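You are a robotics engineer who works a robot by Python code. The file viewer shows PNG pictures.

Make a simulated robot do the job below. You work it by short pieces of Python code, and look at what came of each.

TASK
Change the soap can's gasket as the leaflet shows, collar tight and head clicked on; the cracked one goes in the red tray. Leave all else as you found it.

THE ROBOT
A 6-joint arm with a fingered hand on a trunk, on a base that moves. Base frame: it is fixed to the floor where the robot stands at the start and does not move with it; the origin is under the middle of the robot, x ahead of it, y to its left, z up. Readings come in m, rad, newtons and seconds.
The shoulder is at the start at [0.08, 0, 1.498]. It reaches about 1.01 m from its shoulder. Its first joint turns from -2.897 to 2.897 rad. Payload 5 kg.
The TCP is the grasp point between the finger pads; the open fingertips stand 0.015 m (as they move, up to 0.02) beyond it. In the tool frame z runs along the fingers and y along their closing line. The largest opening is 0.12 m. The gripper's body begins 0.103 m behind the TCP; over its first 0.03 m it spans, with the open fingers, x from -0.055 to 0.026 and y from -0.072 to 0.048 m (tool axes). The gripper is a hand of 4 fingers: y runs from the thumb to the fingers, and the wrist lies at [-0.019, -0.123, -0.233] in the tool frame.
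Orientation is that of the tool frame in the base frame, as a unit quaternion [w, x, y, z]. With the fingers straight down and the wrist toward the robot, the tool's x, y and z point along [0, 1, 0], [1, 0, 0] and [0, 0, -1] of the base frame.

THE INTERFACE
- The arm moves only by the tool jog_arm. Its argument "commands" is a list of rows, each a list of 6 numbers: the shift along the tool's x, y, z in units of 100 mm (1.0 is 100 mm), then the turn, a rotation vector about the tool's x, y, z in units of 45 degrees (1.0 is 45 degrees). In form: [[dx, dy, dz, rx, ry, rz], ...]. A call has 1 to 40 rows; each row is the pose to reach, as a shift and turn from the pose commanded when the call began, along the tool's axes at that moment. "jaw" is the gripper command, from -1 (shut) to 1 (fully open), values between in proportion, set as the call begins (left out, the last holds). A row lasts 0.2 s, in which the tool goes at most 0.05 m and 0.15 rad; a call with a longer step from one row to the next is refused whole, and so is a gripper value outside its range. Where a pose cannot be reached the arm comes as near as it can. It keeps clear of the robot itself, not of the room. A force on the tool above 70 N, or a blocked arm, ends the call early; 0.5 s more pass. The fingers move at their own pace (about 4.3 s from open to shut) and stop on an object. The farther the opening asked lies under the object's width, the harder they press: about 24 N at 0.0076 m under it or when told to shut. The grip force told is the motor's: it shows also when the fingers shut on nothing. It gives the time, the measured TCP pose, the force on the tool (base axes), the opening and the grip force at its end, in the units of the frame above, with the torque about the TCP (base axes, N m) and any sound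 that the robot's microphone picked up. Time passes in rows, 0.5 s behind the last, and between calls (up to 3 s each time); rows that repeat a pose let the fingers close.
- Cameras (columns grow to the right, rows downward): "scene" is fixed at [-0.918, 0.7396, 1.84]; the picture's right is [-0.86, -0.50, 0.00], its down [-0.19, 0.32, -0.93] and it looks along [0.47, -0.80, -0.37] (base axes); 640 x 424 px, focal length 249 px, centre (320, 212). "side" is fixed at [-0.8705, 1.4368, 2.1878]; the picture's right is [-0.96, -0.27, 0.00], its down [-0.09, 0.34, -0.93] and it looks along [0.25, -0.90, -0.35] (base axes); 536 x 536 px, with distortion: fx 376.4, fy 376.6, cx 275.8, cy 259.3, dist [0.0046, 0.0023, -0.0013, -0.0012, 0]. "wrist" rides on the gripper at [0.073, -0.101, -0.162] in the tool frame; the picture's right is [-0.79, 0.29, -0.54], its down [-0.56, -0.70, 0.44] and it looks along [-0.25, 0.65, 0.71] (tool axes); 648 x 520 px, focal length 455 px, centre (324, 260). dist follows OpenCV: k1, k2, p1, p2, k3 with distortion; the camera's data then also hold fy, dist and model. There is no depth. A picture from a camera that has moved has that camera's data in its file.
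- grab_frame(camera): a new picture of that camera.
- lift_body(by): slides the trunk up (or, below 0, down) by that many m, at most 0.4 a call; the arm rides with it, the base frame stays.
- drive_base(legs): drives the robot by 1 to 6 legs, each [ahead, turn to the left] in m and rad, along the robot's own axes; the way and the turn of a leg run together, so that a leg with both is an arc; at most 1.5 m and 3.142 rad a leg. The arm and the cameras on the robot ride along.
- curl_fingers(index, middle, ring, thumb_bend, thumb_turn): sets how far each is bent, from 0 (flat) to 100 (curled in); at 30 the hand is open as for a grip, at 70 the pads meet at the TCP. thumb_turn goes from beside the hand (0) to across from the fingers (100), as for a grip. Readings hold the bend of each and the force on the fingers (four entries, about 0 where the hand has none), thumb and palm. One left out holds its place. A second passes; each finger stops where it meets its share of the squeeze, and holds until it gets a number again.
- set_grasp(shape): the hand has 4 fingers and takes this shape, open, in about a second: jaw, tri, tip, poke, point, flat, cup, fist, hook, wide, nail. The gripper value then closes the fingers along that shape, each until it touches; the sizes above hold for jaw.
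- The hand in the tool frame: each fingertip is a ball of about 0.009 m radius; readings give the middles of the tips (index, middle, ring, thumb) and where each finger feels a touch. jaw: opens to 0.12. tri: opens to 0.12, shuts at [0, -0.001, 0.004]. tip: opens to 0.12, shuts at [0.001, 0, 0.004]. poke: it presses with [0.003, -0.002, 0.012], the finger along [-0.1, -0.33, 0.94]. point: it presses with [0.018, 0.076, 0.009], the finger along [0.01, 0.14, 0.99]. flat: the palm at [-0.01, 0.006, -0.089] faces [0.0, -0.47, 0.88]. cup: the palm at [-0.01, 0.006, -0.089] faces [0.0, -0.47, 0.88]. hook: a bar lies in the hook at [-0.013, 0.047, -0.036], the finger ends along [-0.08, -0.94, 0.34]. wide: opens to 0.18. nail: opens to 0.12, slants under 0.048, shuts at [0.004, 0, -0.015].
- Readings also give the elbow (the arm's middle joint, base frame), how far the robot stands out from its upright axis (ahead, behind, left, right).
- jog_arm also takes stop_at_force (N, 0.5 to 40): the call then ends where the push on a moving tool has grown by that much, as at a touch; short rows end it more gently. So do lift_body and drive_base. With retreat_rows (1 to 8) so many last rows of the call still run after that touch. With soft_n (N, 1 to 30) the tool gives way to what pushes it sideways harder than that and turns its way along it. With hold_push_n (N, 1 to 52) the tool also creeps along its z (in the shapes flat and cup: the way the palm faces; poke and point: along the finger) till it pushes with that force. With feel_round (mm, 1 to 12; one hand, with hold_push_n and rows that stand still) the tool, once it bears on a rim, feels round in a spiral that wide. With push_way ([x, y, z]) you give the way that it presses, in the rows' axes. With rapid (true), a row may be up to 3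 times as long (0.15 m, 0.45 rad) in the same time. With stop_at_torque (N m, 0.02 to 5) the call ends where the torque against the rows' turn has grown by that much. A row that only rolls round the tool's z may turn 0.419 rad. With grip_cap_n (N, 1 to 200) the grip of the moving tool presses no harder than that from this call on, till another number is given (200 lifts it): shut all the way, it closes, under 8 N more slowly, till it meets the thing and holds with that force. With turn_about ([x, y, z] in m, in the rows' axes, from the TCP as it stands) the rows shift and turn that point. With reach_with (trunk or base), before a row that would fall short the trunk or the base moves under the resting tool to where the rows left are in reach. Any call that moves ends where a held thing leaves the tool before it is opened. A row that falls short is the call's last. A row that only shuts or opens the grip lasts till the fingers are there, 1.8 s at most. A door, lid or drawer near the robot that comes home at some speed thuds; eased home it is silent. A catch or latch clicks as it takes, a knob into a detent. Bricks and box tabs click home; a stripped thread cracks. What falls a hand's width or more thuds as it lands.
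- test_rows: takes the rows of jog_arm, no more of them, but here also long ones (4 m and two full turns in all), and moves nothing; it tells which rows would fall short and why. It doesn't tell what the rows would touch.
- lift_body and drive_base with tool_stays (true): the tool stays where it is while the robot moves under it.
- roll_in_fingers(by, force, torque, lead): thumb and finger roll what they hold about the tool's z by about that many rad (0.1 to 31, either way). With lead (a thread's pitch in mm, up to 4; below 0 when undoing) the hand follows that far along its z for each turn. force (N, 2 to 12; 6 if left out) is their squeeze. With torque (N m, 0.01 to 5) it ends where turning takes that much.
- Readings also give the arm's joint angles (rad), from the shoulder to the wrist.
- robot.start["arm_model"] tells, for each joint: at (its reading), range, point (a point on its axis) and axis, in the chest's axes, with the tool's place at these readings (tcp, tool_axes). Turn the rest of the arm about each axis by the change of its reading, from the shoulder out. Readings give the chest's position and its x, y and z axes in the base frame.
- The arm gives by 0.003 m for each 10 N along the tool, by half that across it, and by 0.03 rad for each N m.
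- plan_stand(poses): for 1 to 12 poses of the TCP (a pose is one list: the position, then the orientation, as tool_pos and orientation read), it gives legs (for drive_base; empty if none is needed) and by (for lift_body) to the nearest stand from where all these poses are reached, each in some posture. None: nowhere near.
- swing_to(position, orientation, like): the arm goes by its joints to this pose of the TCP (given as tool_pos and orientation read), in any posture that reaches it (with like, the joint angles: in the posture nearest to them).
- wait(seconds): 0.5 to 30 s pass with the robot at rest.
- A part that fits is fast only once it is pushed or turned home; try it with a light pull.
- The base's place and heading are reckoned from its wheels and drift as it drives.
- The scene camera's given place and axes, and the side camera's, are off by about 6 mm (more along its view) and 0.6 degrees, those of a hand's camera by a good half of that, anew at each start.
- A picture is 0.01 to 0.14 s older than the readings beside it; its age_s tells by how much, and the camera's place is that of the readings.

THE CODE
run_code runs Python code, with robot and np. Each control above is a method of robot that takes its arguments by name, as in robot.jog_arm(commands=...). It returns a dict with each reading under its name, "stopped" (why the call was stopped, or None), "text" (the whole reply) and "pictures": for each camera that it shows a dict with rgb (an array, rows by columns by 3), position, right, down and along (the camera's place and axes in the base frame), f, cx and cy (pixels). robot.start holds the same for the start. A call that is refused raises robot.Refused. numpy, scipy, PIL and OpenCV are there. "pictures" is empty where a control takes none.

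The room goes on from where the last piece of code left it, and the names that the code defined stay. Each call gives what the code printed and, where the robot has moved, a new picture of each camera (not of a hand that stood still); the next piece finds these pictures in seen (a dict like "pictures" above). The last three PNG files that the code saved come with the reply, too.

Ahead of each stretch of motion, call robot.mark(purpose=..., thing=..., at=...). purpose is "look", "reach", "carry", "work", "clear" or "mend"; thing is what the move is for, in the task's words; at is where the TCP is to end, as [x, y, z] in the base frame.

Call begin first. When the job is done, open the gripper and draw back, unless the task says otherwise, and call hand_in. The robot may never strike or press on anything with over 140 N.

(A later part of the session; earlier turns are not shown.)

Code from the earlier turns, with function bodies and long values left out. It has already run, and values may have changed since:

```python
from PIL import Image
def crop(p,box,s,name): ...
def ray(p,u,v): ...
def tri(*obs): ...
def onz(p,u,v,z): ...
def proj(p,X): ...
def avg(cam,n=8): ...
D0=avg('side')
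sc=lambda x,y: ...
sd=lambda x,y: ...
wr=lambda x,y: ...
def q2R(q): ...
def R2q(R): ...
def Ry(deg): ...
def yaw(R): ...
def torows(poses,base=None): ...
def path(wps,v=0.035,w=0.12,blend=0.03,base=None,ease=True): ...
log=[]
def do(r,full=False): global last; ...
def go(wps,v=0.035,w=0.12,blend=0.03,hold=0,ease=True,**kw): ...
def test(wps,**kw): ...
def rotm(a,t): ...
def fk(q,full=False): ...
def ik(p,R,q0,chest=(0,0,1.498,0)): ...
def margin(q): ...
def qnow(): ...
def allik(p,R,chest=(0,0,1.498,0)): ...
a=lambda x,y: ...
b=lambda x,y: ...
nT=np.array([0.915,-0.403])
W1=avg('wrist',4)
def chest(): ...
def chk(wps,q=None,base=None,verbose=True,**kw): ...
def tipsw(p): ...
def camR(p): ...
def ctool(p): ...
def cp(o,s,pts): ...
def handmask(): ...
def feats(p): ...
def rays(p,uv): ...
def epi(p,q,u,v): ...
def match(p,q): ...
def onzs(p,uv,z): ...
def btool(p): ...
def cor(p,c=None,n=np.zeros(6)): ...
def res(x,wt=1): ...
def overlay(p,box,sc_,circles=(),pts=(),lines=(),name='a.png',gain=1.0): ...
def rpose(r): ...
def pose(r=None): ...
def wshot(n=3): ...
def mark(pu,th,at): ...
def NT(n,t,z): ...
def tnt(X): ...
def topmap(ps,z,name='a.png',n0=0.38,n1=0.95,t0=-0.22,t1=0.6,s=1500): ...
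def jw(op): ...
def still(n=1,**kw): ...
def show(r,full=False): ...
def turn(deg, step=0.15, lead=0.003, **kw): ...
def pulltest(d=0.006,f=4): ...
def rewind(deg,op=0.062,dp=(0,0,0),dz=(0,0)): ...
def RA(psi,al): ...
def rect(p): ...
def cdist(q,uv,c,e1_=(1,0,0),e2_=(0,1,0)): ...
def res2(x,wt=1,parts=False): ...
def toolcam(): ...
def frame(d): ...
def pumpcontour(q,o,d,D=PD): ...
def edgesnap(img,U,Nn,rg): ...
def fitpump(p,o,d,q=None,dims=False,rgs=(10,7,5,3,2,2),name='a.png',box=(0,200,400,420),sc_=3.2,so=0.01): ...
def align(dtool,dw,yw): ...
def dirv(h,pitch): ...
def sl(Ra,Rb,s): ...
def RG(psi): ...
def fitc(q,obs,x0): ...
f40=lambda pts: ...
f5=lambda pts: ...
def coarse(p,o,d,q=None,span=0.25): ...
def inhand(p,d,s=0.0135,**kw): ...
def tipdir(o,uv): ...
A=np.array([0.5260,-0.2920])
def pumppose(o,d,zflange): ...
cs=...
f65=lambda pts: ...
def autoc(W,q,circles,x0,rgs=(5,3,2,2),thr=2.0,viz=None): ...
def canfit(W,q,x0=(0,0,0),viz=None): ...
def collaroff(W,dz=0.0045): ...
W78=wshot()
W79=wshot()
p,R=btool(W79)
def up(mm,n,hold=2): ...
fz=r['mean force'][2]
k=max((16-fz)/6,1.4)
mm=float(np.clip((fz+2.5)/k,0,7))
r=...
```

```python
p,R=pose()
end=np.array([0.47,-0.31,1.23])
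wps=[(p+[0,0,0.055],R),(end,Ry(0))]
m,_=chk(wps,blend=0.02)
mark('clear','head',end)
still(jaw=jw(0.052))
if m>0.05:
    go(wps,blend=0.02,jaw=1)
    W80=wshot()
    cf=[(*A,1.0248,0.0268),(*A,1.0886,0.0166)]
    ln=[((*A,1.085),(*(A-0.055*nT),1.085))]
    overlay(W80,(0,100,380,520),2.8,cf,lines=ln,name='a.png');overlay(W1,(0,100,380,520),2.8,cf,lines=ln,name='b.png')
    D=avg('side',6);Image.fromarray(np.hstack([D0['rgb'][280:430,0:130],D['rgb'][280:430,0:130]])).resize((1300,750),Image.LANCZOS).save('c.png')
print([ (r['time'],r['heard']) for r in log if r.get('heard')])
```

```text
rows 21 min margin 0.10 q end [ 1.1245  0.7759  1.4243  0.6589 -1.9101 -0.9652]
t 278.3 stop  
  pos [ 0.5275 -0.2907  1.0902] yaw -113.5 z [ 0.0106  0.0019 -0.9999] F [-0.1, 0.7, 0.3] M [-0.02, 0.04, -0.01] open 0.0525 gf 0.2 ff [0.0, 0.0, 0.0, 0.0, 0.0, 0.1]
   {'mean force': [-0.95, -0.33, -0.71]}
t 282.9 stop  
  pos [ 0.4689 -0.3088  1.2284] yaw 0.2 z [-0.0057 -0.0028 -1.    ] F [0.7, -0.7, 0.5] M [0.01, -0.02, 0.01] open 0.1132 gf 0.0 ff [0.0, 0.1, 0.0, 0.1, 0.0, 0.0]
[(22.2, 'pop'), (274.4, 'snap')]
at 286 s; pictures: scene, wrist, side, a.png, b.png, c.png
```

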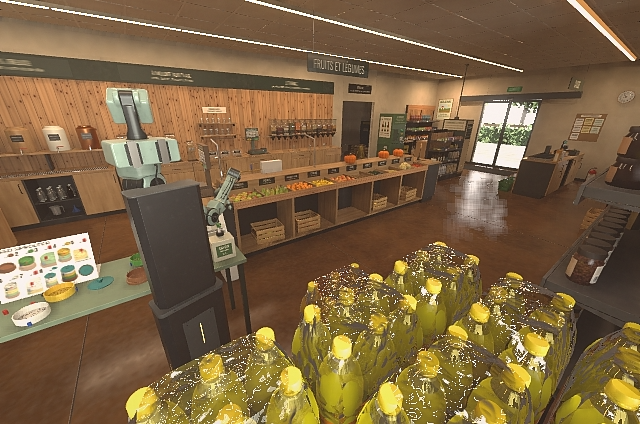

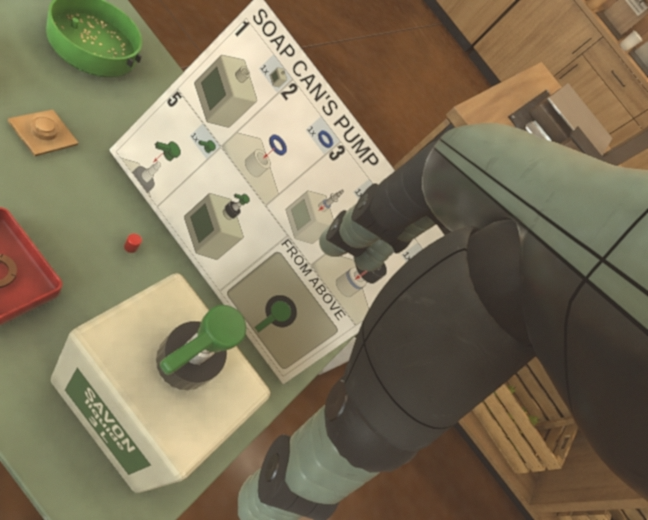

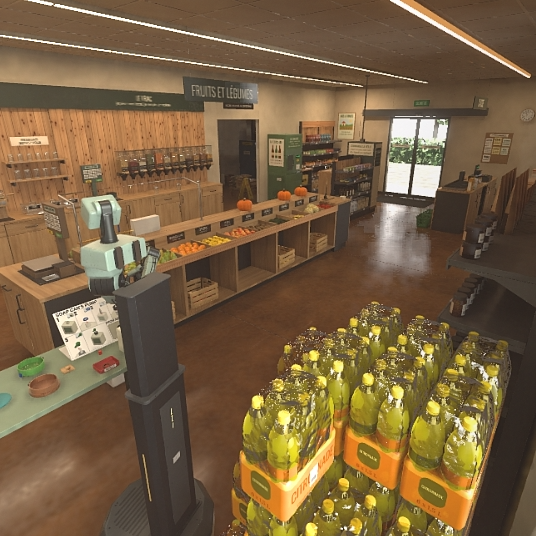

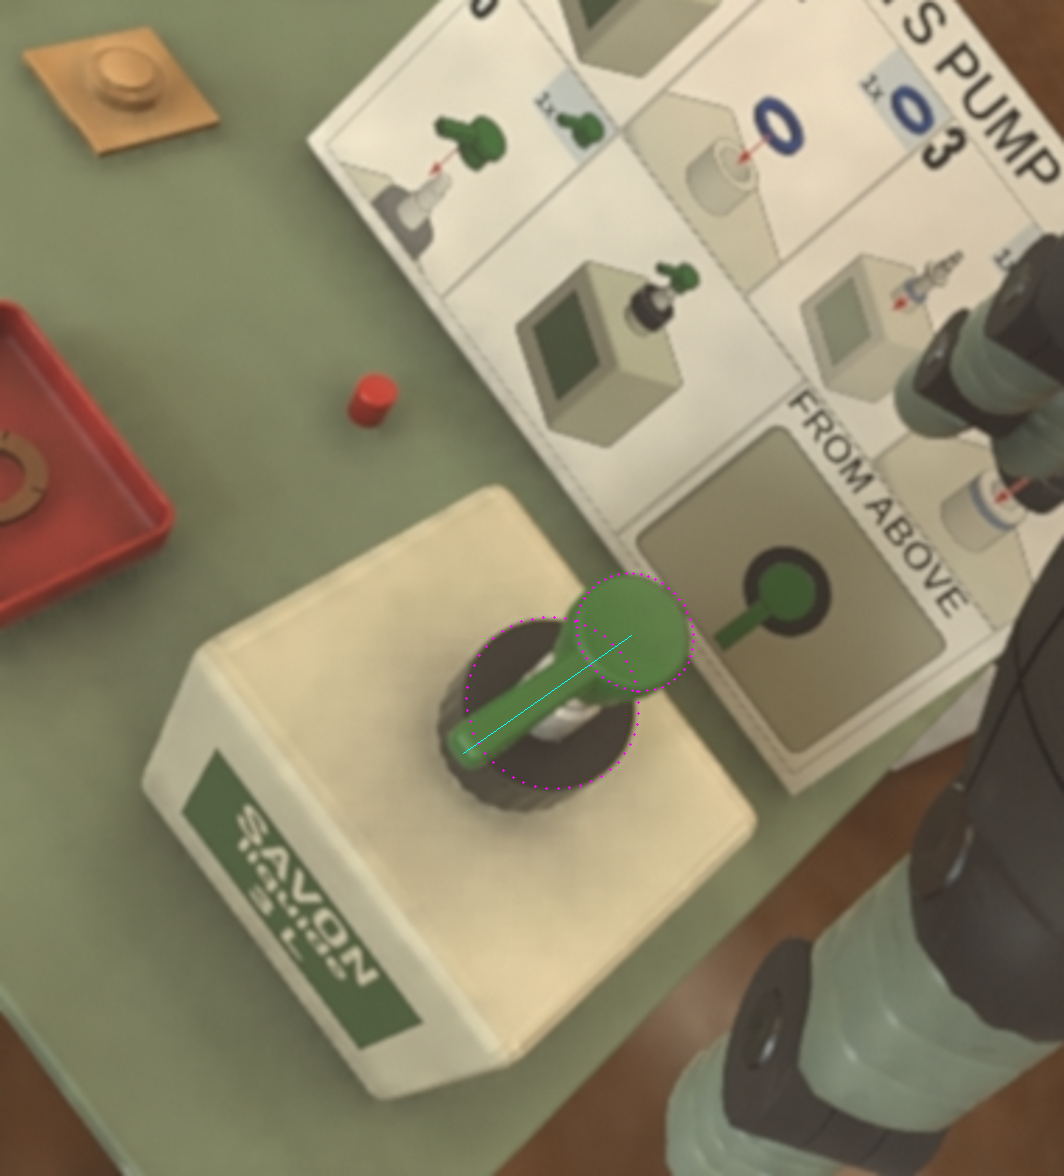

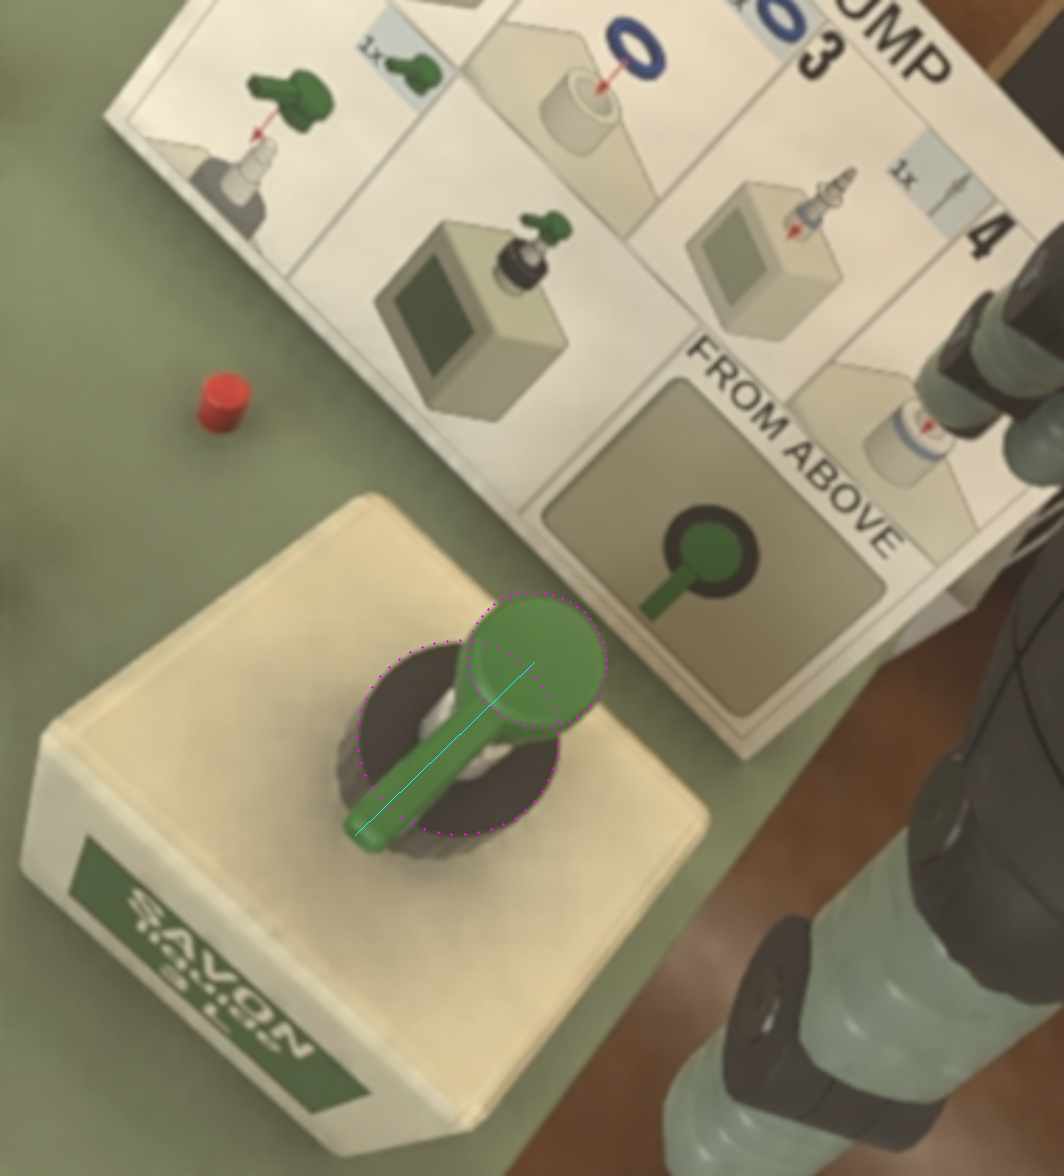

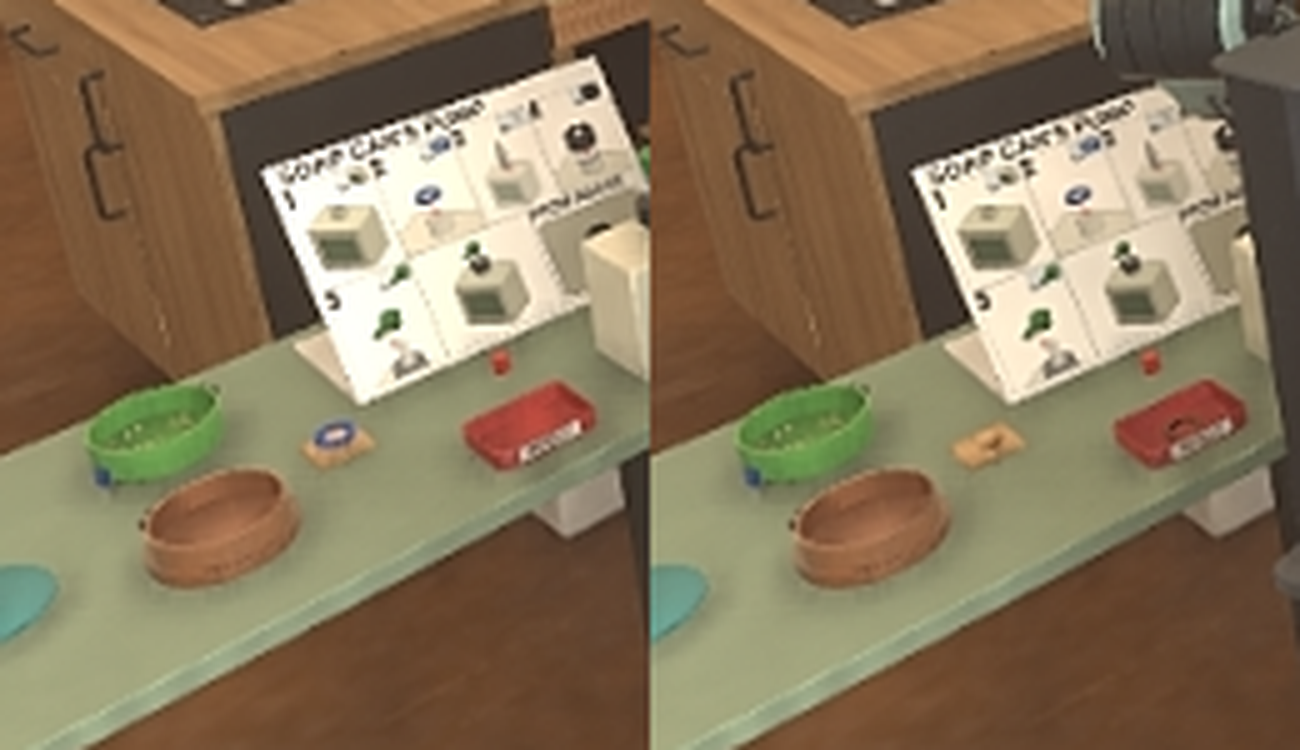

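Request:
hand_in()

```text
Handed in.
```

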